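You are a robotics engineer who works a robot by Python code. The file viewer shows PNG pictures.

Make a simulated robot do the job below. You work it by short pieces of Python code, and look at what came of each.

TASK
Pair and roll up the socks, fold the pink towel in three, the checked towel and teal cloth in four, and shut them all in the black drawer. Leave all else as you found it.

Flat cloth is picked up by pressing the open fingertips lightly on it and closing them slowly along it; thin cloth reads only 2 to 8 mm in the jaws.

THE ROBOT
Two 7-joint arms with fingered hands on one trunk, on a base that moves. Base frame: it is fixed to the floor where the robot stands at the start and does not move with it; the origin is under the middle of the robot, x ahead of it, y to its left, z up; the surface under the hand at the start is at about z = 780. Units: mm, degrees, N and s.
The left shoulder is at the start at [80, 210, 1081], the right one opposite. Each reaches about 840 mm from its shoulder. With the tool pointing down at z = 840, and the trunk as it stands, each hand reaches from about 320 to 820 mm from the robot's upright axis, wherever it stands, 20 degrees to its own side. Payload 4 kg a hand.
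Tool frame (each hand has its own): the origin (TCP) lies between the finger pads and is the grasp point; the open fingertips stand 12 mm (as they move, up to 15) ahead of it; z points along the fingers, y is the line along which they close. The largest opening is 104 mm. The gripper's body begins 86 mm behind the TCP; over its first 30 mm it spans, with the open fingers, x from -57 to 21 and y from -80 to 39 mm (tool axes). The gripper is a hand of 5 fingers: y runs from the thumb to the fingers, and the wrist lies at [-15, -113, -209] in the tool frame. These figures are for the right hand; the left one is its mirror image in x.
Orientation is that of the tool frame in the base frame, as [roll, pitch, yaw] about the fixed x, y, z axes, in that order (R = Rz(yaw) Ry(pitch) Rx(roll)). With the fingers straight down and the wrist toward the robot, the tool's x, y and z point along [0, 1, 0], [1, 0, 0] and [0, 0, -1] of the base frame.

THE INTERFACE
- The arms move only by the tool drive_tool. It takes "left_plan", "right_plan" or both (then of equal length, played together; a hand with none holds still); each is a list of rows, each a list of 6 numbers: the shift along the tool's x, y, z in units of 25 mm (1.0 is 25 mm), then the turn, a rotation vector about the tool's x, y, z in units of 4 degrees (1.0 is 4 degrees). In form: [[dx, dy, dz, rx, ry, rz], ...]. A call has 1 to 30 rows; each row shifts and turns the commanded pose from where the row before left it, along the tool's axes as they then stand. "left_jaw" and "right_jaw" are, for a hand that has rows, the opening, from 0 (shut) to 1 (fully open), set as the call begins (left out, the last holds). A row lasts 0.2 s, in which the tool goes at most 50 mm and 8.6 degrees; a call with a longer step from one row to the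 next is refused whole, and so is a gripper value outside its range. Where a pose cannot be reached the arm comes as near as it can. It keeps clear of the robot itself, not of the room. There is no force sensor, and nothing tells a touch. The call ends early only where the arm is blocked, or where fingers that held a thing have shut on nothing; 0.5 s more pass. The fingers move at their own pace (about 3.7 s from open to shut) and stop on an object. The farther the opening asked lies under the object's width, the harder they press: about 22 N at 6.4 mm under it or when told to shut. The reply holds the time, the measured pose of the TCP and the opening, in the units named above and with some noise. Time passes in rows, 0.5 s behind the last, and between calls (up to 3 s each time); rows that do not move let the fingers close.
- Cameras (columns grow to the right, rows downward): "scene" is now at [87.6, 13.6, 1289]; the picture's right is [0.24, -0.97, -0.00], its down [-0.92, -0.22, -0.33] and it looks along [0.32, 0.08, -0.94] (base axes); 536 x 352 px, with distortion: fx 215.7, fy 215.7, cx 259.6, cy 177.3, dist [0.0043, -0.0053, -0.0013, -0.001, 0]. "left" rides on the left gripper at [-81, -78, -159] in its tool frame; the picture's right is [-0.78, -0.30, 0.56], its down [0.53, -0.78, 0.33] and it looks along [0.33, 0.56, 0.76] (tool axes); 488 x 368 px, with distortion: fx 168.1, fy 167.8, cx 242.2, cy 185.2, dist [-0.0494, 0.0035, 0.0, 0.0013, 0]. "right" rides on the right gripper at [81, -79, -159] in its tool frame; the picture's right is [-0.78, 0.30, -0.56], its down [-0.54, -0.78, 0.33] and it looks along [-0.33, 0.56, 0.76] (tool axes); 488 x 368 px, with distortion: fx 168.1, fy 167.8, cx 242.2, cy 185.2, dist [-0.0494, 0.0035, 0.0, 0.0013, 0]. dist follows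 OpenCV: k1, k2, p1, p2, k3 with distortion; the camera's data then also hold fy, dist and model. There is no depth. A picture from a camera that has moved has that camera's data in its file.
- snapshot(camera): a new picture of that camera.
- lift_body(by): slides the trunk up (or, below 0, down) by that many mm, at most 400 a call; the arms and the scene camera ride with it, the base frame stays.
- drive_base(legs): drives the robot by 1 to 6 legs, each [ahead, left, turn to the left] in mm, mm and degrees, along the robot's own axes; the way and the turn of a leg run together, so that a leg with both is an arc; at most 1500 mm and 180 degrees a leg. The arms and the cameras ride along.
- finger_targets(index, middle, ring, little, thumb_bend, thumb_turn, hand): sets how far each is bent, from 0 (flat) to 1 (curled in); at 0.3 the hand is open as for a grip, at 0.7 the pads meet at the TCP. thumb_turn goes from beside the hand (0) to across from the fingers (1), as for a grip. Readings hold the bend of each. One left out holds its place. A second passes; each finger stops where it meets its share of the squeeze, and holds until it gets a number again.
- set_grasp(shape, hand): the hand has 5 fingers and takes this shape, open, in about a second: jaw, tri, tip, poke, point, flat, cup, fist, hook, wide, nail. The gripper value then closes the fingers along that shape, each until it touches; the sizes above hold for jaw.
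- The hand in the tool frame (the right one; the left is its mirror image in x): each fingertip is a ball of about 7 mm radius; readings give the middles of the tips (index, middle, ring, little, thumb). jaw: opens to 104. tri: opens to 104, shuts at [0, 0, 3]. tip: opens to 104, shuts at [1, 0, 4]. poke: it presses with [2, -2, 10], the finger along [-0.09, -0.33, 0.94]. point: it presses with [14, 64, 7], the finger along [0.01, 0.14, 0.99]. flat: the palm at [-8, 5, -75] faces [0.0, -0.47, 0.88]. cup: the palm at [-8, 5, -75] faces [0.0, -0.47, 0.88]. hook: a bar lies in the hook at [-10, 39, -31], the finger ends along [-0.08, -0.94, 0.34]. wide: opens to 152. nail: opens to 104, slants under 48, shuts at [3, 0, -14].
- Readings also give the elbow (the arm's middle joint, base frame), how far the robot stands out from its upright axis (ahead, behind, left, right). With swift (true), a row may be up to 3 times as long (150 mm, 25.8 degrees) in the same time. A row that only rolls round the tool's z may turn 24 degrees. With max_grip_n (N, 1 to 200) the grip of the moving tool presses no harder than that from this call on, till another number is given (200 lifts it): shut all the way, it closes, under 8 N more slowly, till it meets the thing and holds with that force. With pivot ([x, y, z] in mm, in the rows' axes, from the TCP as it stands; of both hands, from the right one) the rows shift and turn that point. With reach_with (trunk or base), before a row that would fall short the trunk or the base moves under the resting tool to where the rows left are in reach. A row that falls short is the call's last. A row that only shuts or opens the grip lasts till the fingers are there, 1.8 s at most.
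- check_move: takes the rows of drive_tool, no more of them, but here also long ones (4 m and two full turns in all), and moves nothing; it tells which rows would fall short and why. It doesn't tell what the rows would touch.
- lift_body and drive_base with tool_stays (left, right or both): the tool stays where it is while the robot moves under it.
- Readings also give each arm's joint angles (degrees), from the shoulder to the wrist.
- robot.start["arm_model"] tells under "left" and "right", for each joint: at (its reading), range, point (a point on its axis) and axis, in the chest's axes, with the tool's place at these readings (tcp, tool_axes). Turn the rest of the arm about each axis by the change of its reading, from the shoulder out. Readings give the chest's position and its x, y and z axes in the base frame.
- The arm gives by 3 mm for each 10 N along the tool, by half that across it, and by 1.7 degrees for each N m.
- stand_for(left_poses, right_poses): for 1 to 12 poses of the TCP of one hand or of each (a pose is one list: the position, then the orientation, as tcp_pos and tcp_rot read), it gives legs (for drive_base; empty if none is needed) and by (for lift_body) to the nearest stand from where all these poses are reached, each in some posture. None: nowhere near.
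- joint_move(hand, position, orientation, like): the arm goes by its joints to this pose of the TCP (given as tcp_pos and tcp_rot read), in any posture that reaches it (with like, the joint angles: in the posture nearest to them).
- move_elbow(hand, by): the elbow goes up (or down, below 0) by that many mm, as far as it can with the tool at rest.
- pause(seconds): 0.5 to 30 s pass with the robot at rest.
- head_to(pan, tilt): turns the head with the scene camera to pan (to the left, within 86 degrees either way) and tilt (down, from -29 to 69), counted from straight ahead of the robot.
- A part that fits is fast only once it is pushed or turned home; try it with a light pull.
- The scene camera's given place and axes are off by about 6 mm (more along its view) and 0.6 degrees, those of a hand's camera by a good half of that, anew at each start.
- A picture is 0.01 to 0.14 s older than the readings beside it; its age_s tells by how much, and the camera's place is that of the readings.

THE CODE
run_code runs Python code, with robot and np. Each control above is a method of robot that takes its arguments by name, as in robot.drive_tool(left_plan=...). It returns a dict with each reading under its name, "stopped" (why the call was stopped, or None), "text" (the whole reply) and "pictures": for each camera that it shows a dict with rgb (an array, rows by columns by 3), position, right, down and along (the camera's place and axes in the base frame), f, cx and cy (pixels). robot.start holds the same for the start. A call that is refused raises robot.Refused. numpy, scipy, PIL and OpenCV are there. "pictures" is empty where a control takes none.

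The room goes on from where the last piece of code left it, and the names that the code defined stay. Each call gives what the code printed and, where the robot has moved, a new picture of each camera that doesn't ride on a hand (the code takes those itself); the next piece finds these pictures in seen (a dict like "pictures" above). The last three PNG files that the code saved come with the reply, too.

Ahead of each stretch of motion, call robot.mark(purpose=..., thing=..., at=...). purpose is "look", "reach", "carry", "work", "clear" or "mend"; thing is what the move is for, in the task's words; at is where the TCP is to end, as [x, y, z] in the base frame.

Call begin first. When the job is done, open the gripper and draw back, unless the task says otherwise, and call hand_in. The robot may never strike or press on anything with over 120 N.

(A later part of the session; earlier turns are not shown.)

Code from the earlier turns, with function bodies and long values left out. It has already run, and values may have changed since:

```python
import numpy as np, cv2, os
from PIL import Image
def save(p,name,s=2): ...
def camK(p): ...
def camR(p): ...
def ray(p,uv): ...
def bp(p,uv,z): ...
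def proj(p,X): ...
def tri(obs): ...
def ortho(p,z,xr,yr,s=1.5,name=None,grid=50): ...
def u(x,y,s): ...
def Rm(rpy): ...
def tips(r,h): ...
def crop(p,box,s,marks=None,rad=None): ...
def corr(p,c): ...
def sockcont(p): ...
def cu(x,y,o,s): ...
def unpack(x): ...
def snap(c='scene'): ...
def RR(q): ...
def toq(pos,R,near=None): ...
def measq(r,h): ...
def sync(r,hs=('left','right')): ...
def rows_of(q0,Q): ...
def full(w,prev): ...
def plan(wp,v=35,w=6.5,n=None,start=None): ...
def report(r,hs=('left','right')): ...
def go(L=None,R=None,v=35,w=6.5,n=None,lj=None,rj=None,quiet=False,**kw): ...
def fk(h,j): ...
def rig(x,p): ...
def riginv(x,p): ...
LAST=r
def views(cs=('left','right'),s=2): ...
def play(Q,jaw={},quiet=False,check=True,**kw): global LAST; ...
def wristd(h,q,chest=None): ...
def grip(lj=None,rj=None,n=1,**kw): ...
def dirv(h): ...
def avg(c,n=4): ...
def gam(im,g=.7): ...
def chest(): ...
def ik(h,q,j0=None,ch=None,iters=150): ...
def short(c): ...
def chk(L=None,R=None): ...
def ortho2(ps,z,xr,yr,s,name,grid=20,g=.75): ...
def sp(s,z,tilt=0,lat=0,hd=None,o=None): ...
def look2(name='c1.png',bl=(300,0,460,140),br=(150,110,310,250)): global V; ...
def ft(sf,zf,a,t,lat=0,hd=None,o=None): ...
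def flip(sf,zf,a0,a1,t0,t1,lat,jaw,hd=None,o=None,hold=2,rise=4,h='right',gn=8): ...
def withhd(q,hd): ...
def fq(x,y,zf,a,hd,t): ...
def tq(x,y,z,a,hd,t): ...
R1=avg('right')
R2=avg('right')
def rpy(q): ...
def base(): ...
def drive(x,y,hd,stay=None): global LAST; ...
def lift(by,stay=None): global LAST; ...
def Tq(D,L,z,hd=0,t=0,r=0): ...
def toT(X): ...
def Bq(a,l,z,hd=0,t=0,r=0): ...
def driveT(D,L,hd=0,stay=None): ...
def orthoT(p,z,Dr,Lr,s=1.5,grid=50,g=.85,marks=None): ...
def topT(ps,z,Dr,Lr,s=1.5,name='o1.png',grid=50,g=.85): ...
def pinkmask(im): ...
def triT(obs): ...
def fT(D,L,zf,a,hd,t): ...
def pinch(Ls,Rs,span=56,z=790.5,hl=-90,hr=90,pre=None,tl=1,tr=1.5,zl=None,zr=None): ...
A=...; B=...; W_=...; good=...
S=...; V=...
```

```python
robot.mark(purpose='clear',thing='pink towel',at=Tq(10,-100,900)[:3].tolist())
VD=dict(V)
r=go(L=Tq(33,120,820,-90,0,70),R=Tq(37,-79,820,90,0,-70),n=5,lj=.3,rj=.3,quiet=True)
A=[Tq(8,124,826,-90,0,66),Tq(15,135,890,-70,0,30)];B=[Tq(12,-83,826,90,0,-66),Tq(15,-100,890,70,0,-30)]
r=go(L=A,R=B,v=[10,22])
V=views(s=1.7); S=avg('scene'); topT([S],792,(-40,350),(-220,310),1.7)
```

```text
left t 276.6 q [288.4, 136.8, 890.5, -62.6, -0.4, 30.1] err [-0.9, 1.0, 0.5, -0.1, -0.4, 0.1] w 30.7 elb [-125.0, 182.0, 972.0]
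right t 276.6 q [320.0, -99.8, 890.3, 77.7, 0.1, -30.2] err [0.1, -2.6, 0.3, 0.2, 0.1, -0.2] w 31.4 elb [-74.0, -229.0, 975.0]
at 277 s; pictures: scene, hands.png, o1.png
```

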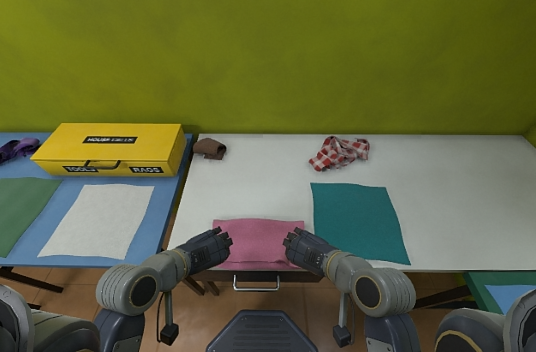

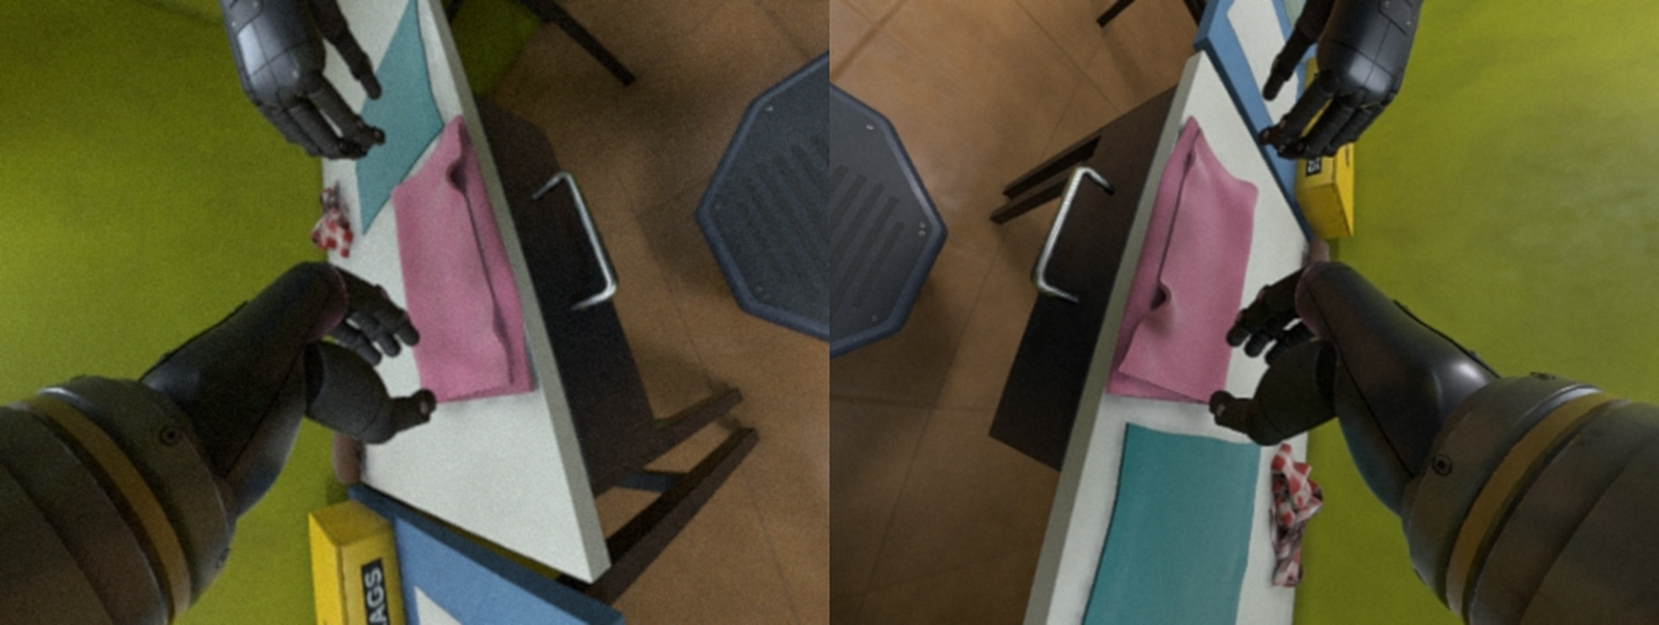

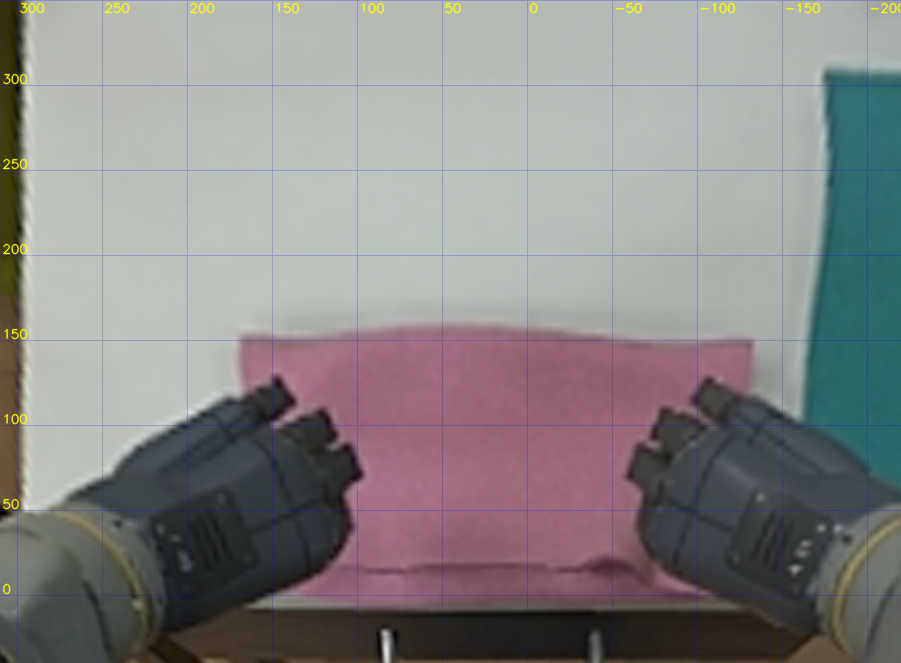

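```python
V={'left':avg('left',6),'right':avg('right',6)}; S=avg('scene',8)
Image.fromarray(gam(np.hstack([crop(V['left'],(210,55,340,250),5),crop(V['right'],(140,55,270,250),5)]),.8)).save('c1.png')
Image.fromarray(np.hstack([gam(crop(R1,(75,15,240,120),6),.8),cv2.resize(gam(crop(S,(295,120,385,180),10),.8),(945,630))])).save('c2.png')
topT([S,R1,R2],790,(330,620),(-480,-160),1.7,grid=20)
```

```text
at 277 s; pictures: c1.png, c2.png, o1.png
```

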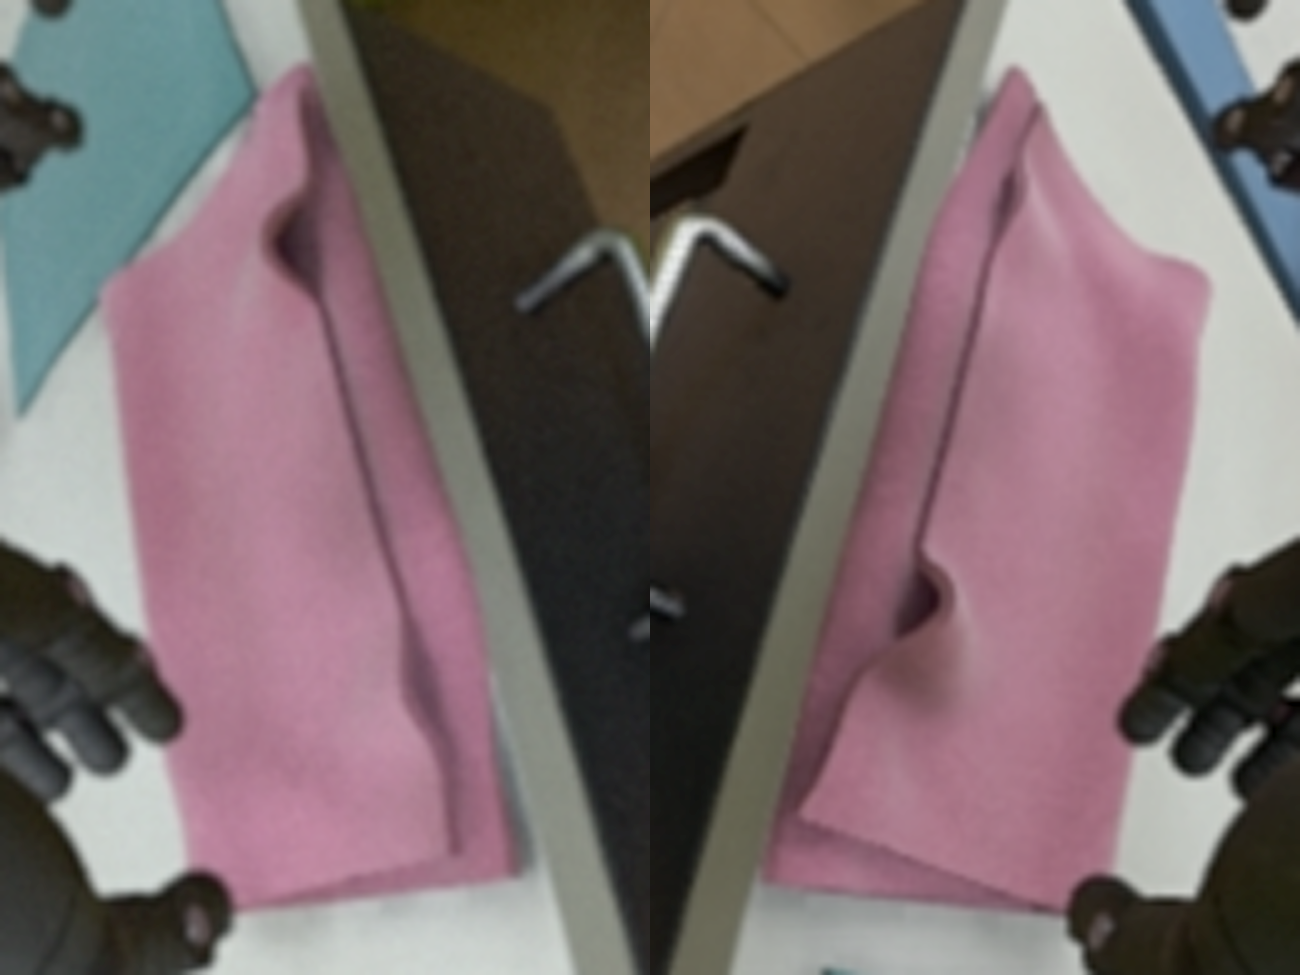

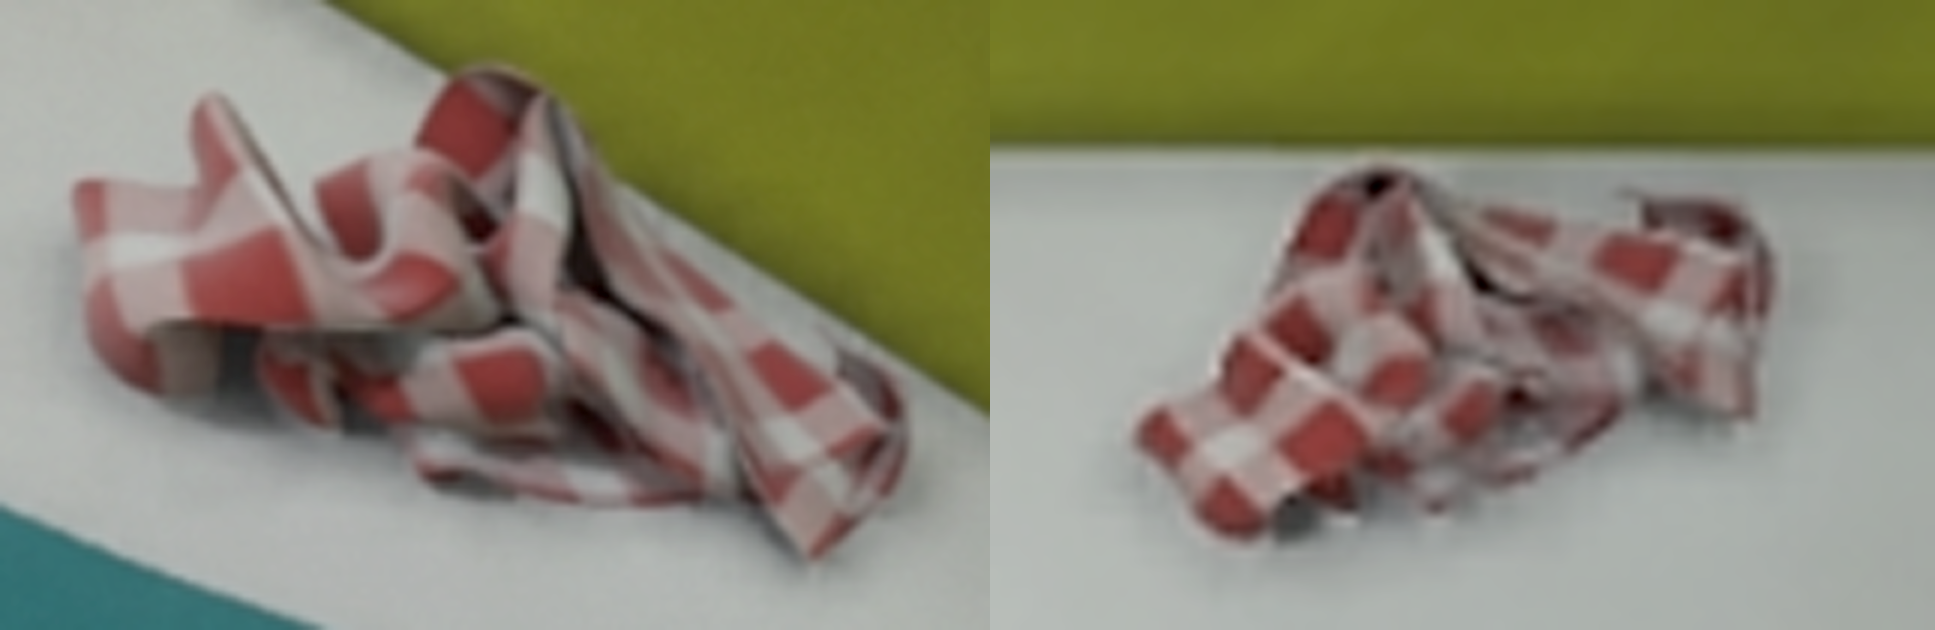

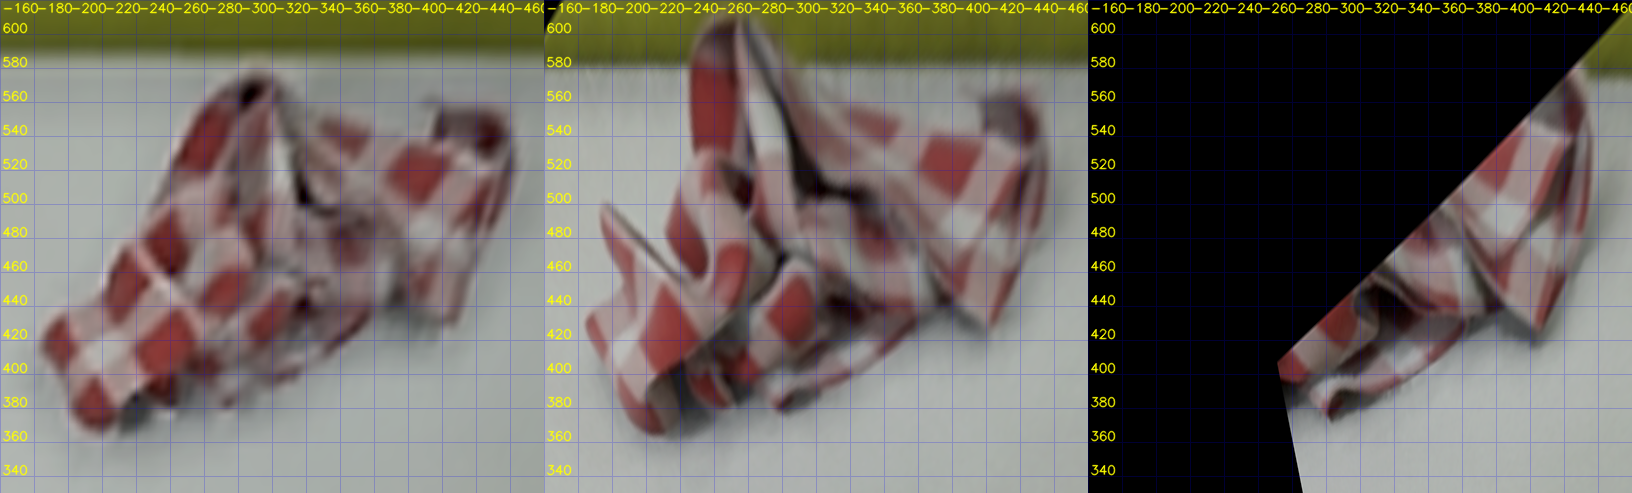

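```python
robot.mark(purpose='reach',thing='checked towel, corners',at=Tq(400,-420,850)[:3].tolist())
r=driveT(-185,-230,0)
A=[Tq(340,-200,885,-35,0,0)];B=[Tq(350,-450,885,25,0,0)]
if chk(L=A,R=B):
    r=go(L=A,R=B,v=32,lj=.42,rj=.42)
    V={'left':avg('left',5),'right':avg('right',5)}; S=avg('scene',6)
    views(s=1.7)
    save(S,'s.png',2.5)
```

```text
base [143.1, -253.3, 8.1] chest z 1211.1
left t 278.6 q [418.8, -74.8, 890.3, -62.2, -0.0, 29.9] err [0.0, 0.0, 0.0, 0.0, 0.0, 0.0] w 30.7 elb [6.0, -35.0, 972.0]
right t 278.6 q [452.6, -310.7, 890.4, 78.4, -0.0, -30.2] err [0.0, 0.0, 0.0, 0.0, 0.0, 0.0] w 31.4 elb [61.0, -447.0, 975.0]
['every row is in reach']
left t 281.6 q [657.2, -155.0, 884.3, -27.6, -0.1, 0.0] err [2.0, -1.1, -0.7, -0.1, -0.1, 0.0] w 42.6 elb [310.0, -42.0, 936.0]
right t 281.6 q [699.1, -402.7, 883.2, 32.7, 0.1, 0.1] err [1.4, -2.2, -1.8, 0.2, 0.1, 0.1] w 42.2 elb [356.0, -476.0, 932.0]
at 282 s; pictures: scene, hands.png, s.png
```

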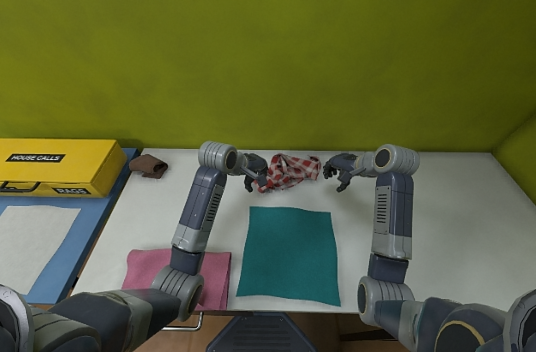

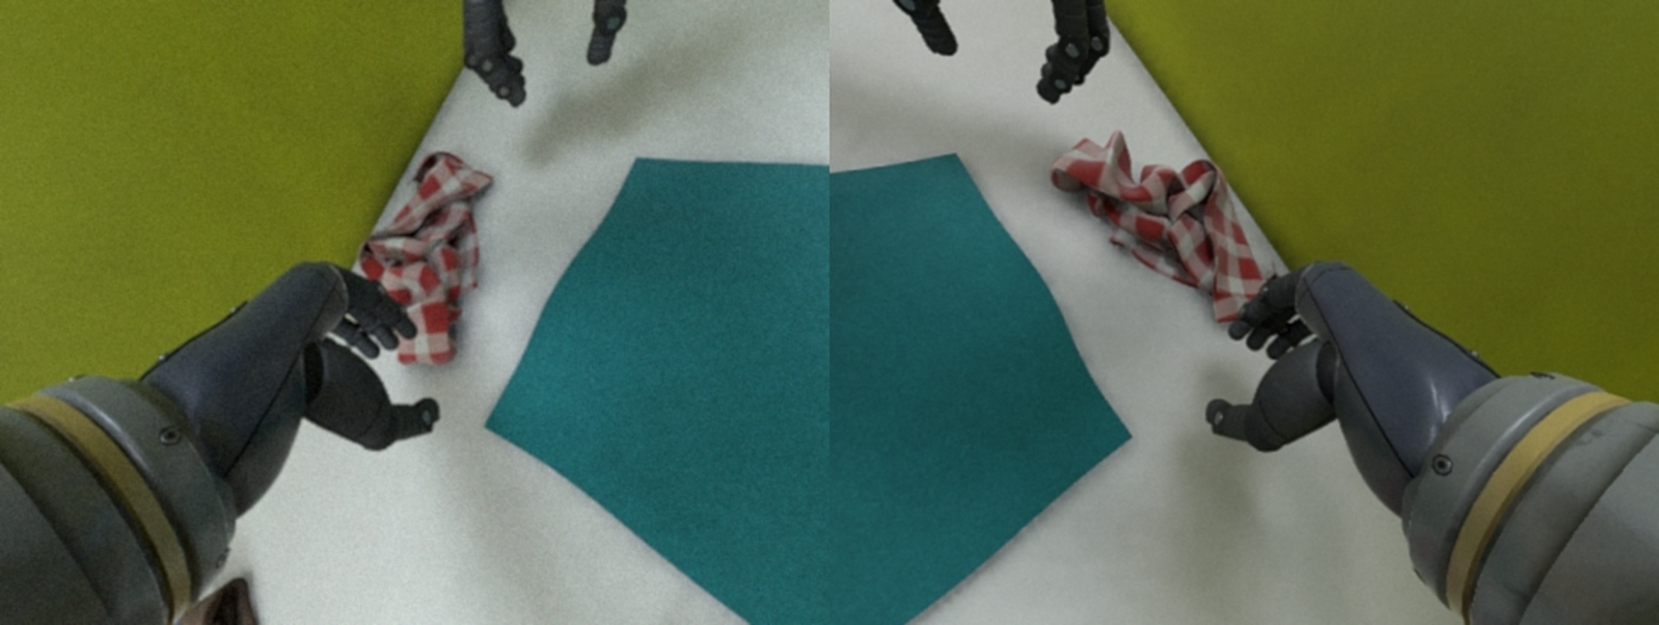

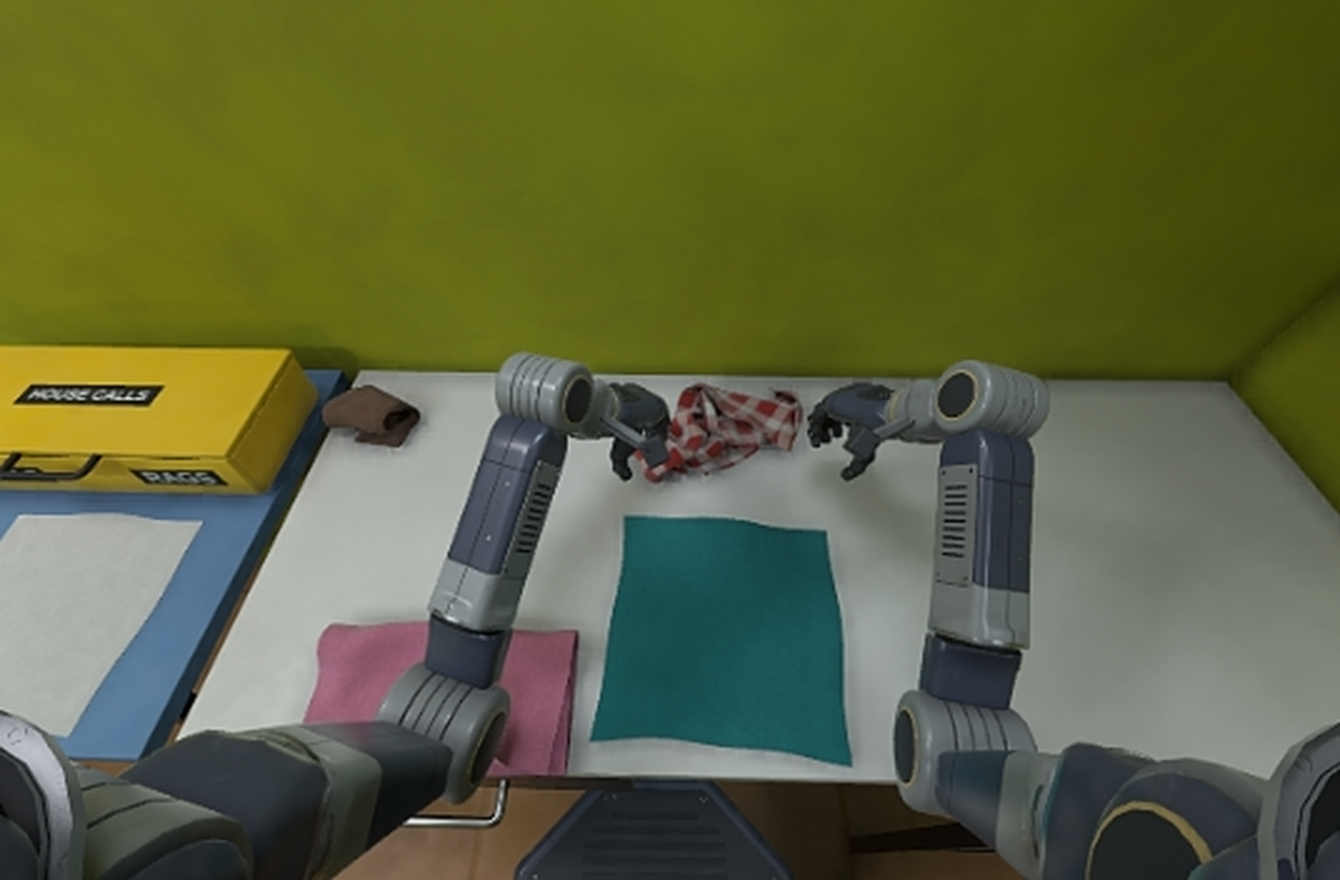

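```python
V={'left':avg('left',10),'right':avg('right',10)}; S=avg('scene',10)
def sharp(im,k=1.0,sg=6): 
    return np.clip(im.astype(float)*(1+k)-k*cv2.GaussianBlur(im,(0,0),sg),0,255).astype(np.uint8)
Image.fromarray(sharp(gam(crop(V['right'],(120,65,280,200),9),.75),1,8)).save('c1.png')
Image.fromarray(np.rot90(sharp(gam(crop(V['left'],(200,80,300,225),10),.75),1,9),-1)).save('c2.png')
Image.fromarray(np.vstack([sharp(gam(crop(S,(245,145,335,200),12),.8),1,10),cv2.resize(sharp(gam(crop(R2,(0,0,180,70),6),.8)),(1080,420))])).save('c3.png')
```

```text
at 282 s; pictures: c1.png, c2.png, c3.png
```

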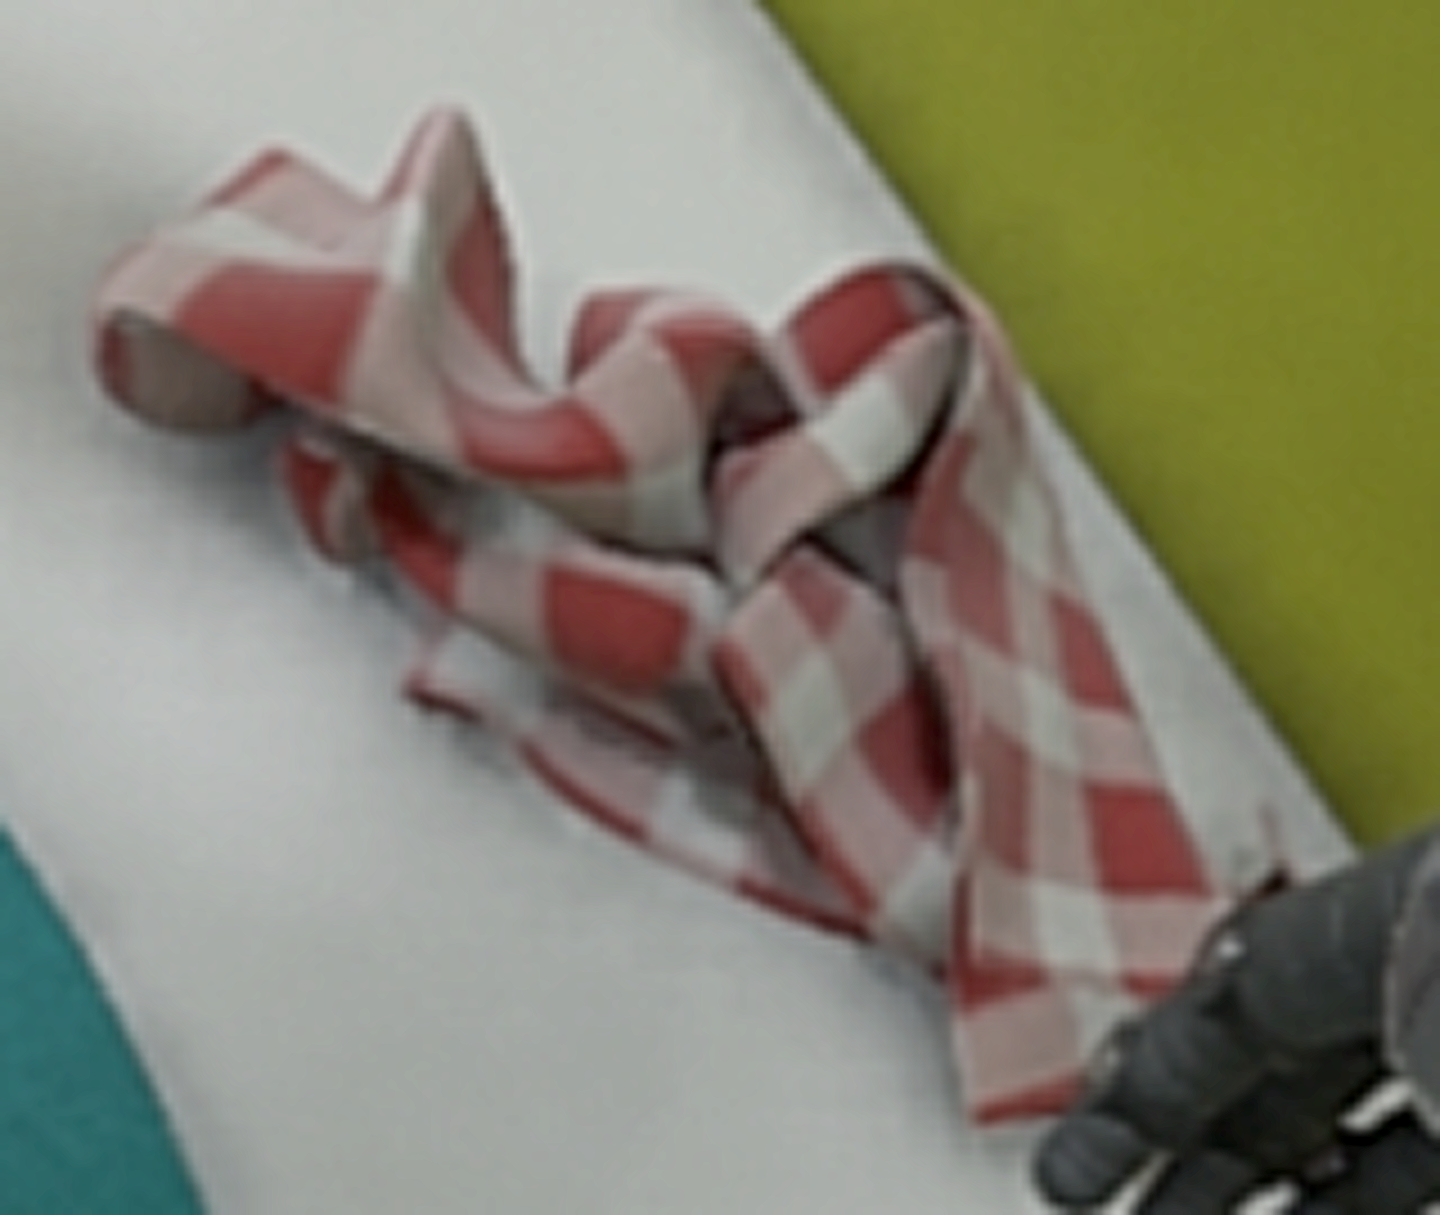

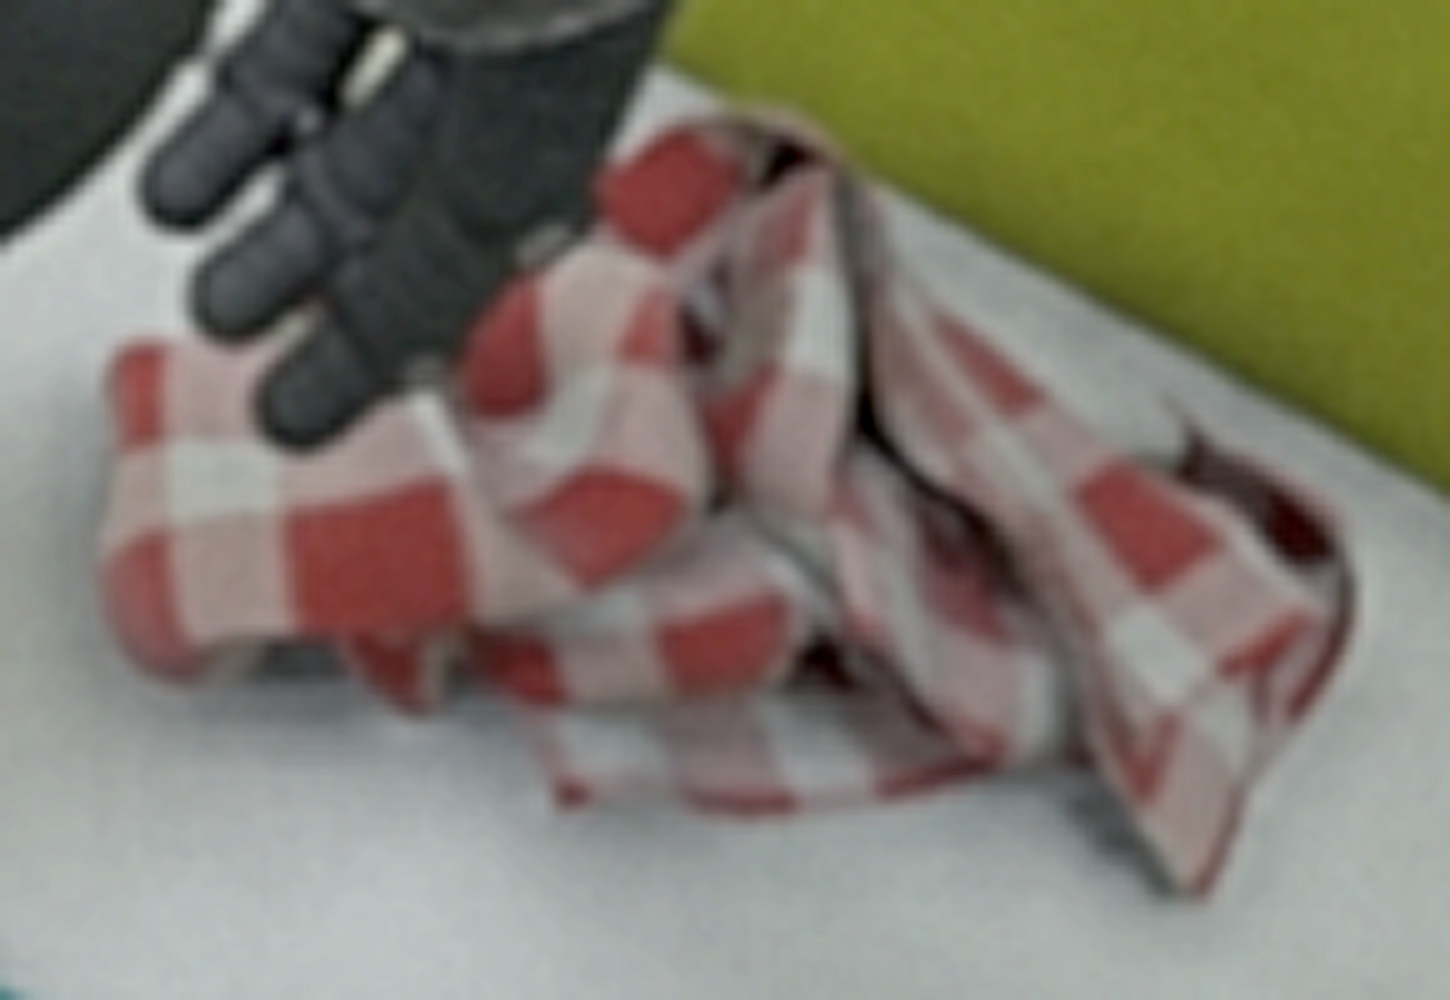

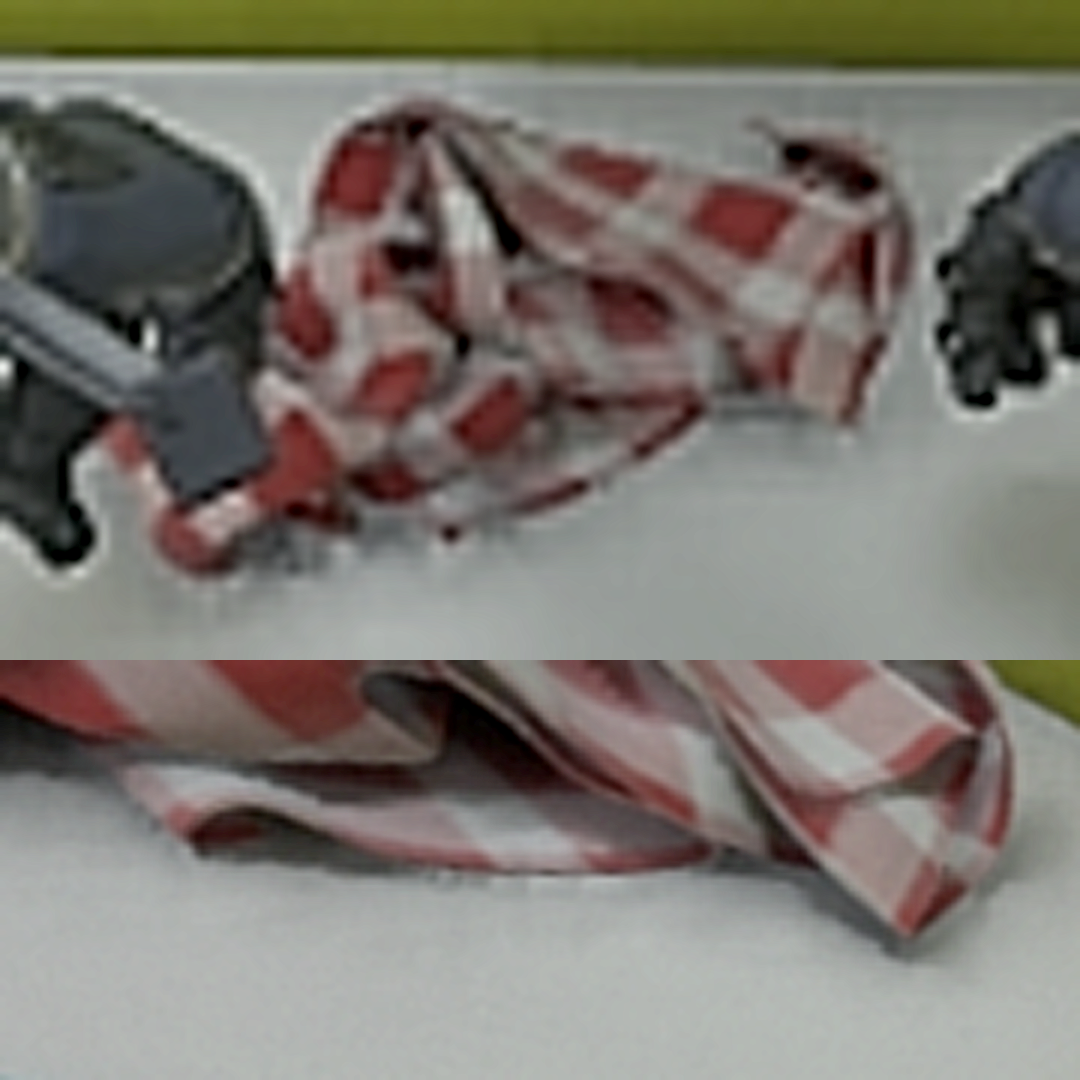

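```python
Lc,Rc=V['left'],V['right']
def lr(x,y): return cu(y,1449-x,(200,80),10)
def rr(x,y): return cu(x,y,(120,65),9)
def ss(x,y): return cu(x,y,(245,145),12)
def r2(x,y): return cu(x,y-660,(0,0),6)
print('C1 spike',triT([(Lc,lr(1175,400)),(Rc,rr(1270,805)),(S,ss(752,123))]))
print('C1 low',triT([(Lc,lr(1185,470)),(Rc,rr(1245,865)),(S,ss(780,165))]))
print('C1 top2',triT([(Lc,lr(1300,490)),(S,ss(850,140))]))
print('mid tip',triT([(Lc,lr(1200,893)),(Rc,rr(978,1122)),(S,ss(846,422)),(R2,r2(908,938))]))
print('C2',triT([(Lc,lr(560,808)),(Rc,rr(408,697)),(S,ss(446,540)),(R2,r2(198,853))]))
print('C2 edge pt',triT([(Lc,lr(690,798)),(Rc,rr(525,748)),(R2,r2(320,825))]))
print('C2 edge pt2',triT([(Lc,lr(797,806)),(Rc,rr(645,840)),(R2,r2(490,868))]))
print('C2 side',triT([(Lc,lr(515,710)),(Rc,rr(440,625)),(R2,r2(118,770))]))
print('red sq',triT([(Lc,lr(725,640)),(Rc,rr(615,625)),(S,ss(490,415))]))
print('wall',[toT(bp(p,[uv],780)[0]) for p,uv in ((Rc,rr(1000,340)),(Lc,lr(1200,360)),(S,ss(700,65)))])
```

```text
C1 spike (array([ 548.2, -404.2,  803.6]), array([0.3, 0.2, 0.2]))
C1 low (array([ 535.4, -413. ,  796.8]), array([0.4, 0.3, 0.3]))
C1 top2 (array([ 537.4, -436.2,  806.5]), array([0.1, 0. ]))
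mid tip (array([ 431.7, -425.1,  787.3]), array([0.7, 0.7, 0.2, 1.3]))
C2 (array([ 387.7, -296.2,  779.9]), array([0.5, 0.8, 0.4, 2.2]))
C2 edge pt (array([ 396. , -316.3,  788.3]), array([0.6, 0.3, 1.1]))
C2 edge pt2 (array([ 410.5, -340.4,  780.8]), array([0.5, 0.6, 1.1]))
C2 side (array([ 402.2, -283.5,  779.8]), array([0.1, 0.1, 0.4]))
red sq (array([ 415.7, -308.2,  809.2]), array([0.3, 0.4, 0.1]))
wall [array([ 599.85982991, -253.29501663]), array([ 601.02188922, -429.1052072 ]), array([ 598.70995875, -396.03130143])]
at 282 s; pictures: none, as the robot has not moved
```

```python
A=[Tq(385,-280,860,-55,0,0),Tq(404,-315,835,-65,0,0)];B=[Tq(480,-435,865,0,15,0),Tq(532,-424,838,-12,22,0)]
if chk(L=A+[Tq(404,-315,790,-65,0,0)],R=B+[Tq(540,-424,797,-12,22,0)]):
    r=go(L=A,R=B,v=22,lj=.33,rj=.22)
    V={'left':avg('left',6),'right':avg('right',6)}
    Image.fromarray(sharp(gam(np.hstack([crop(V['left'],(190,130,350,290),5),crop(V['right'],(130,130,290,290),5)]),.75),.7)).save('c1.png')
    views(s=1.7)
```

```text
['every row is in reach']
left t 284.5 q [735.1, -260.9, 834.2, -57.4, -0.2, -0.0] err [1.4, -1.3, -0.8, 0.1, -0.2, -0.0] w 35.0 elb [399.0, -71.0, 1000.0]
right t 284.5 q [875.9, -353.2, 837.3, -4.7, 22.1, 0.3] err [1.1, -2.3, -0.7, -0.2, 0.1, 0.3] w 23.4 elb [399.0, -427.0, 952.0]
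at 285 s; pictures: scene, c1.png, hands.png
```

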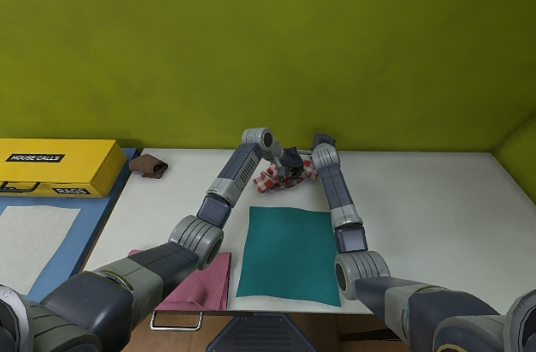

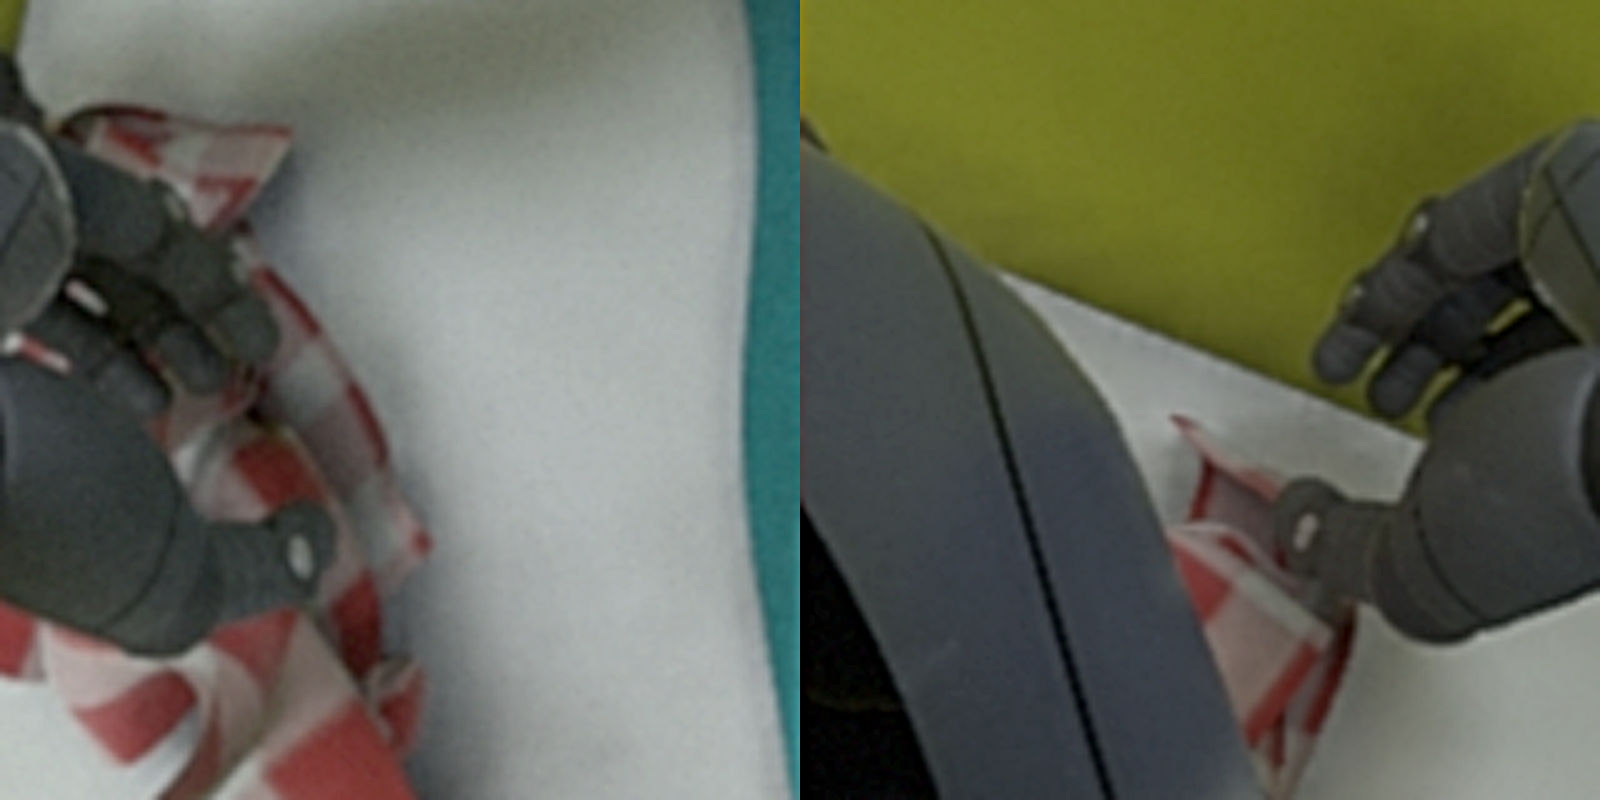

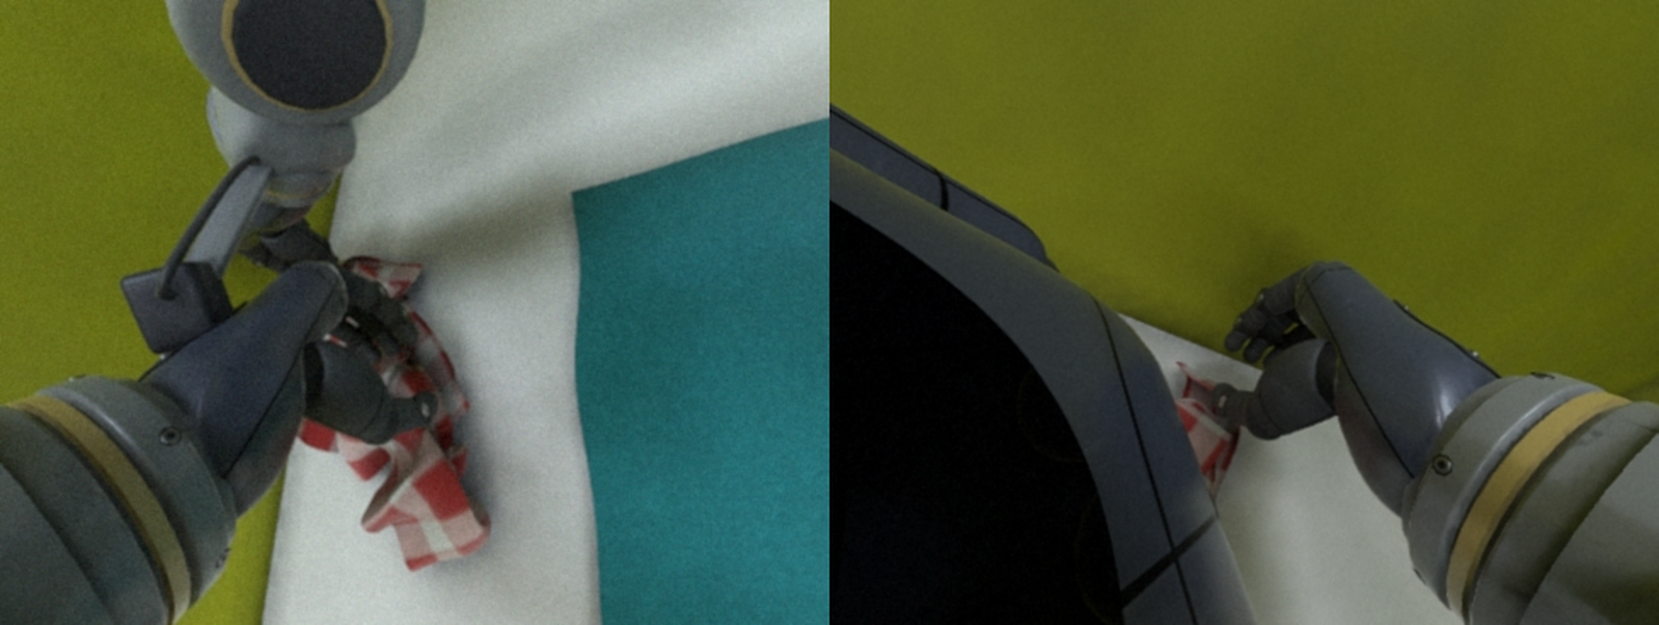

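```python
r=go(R=Tq(541,-420,828,8,14,0),v=12,rj=.17,quiet=True)
A=[Tq(401,-316,810,-65,0,0),Tq(403,-316,788.5,-65,0,0)];B=[Tq(542,-420,812,8,14,0),Tq(542,-420,796,8,14,0)]
if chk(L=A,R=B):
    r=go(L=A,R=B,v=[12,8])
    V={'left':avg('left',6),'right':avg('right',6)}
    Image.fromarray(sharp(gam(np.hstack([crop(V['left'],(190,150,330,290),5),crop(V['right'],(160,150,300,290),5)]),.75),.7)).save('c1.png')
    views(s=1.7)
```

```text
['every row is in reach']
left t 287.8 q [734.9, -262.7, 793.2, -57.4, 0.3, 0.4] err [2.1, -2.0, 4.7, 0.1, 0.3, 0.4] w 35.3 elb [395.0, -73.0, 996.0]
right t 287.8 q [884.5, -347.2, 797.2, 15.3, 14.1, 0.2] err [0.3, -1.5, 1.2, -0.2, 0.1, 0.2] w 17.5 elb [435.0, -453.0, 976.0]
at 288 s; pictures: scene, c1.png, hands.png
```

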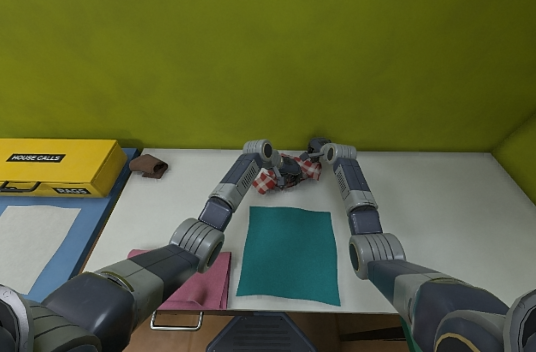

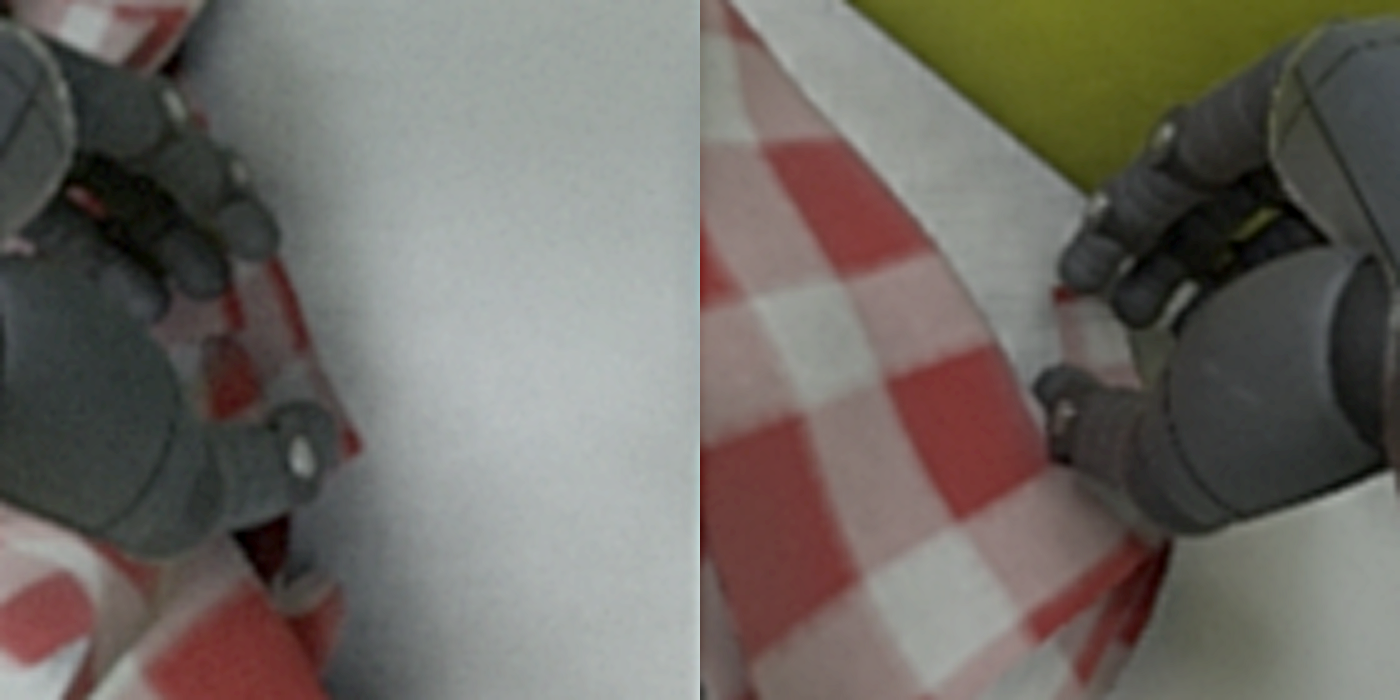

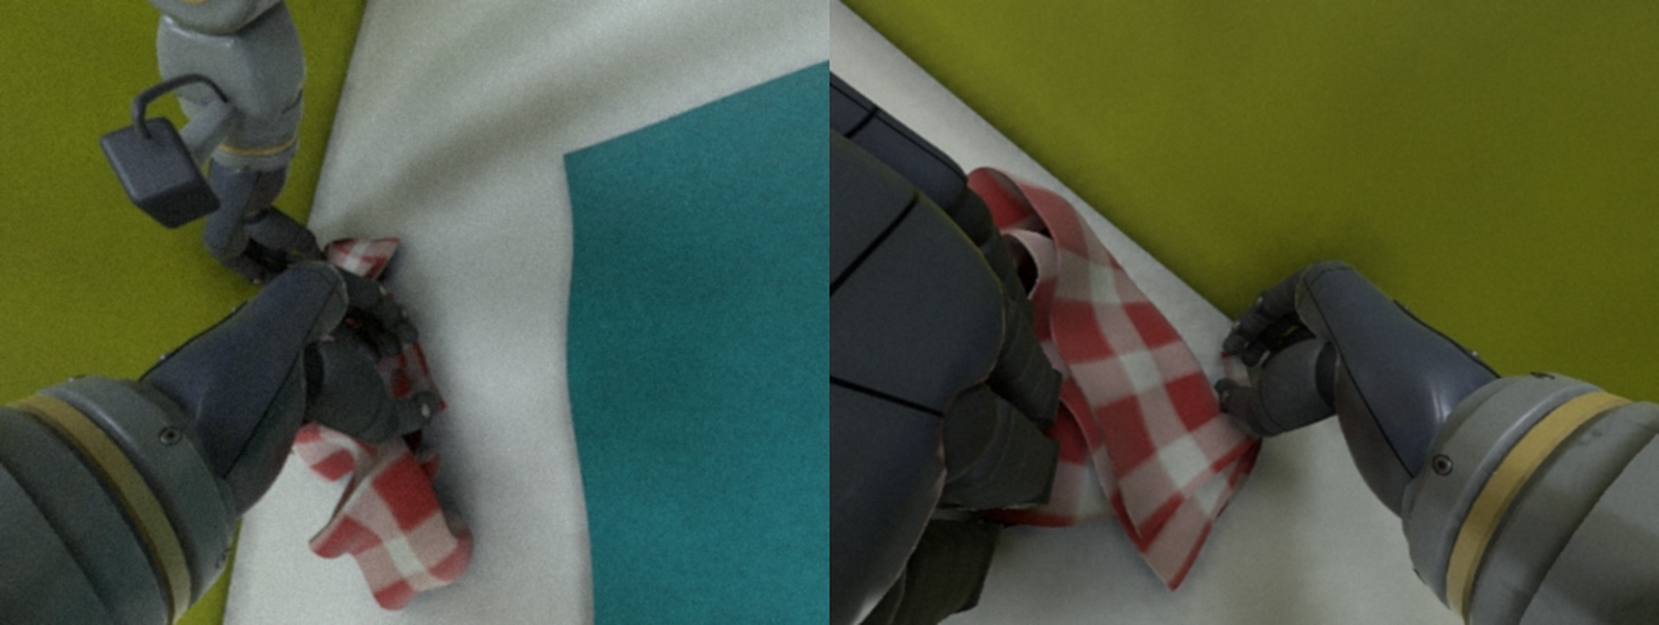

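```python
r=go(L=Tq(385,-320,789,-65,0,0),R=Tq(542,-420,796,8,14,0),n=4,lj=0,rj=0,max_grip_n=8,quiet=True)
r=grip(0,0,quiet=True); print(r['left_fingertips'],r['right_fingertips'])
robot.mark(purpose='work',thing='spread the checked towel',at=Tq(450,-500,900)[:3].tolist())
r=go(L=[Tq(375,-318,810,-65,0),Tq(345,-300,850,-65,0)],R=[Tq(541,-424,820,8,14),Tq(510,-480,860,10,14)],v=[10,18])
V={'left':avg('left',4),'right':avg('right',4)}
Image.fromarray(sharp(gam(np.hstack([crop(V['left'],(190,150,330,290),5),crop(V['right'],(160,150,300,290),5)]),.75),.7)).save('c1.png')
views(s=1.7); print(r['left_fingertips'][4],r['right_fingertips'][4])
```

```text
[[-6.9, 2.9, 4.9], [11.0, 3.6, 3.4], [28.0, -0.2, 0.0], [42.6, 2.1, -13.4], [1.6, -3.0, 4.1]] [[7.4, 0.4, 3.2], [-10.8, 1.3, 4.9], [-26.7, -0.2, 1.2], [-43.1, 1.9, -12.1], [0.6, -5.8, 4.3]]
left t 292.1 q [674.6, -253.9, 849.2, -57.4, -0.2, 0.1] err [1.4, -1.5, -0.8, 0.1, -0.2, 0.1] w 0.0 elb [354.0, -59.0, 961.0]
right t 292.1 q [860.9, -410.8, 858.6, 17.3, 14.1, 0.3] err [0.6, -1.5, -1.4, -0.2, 0.1, 0.3] w 0.0 elb [417.0, -485.0, 965.0]
[0.2, -5.0, 4.0] [0.6, -5.8, 4.3]
at 295 s; pictures: scene, c1.png, hands.png
```

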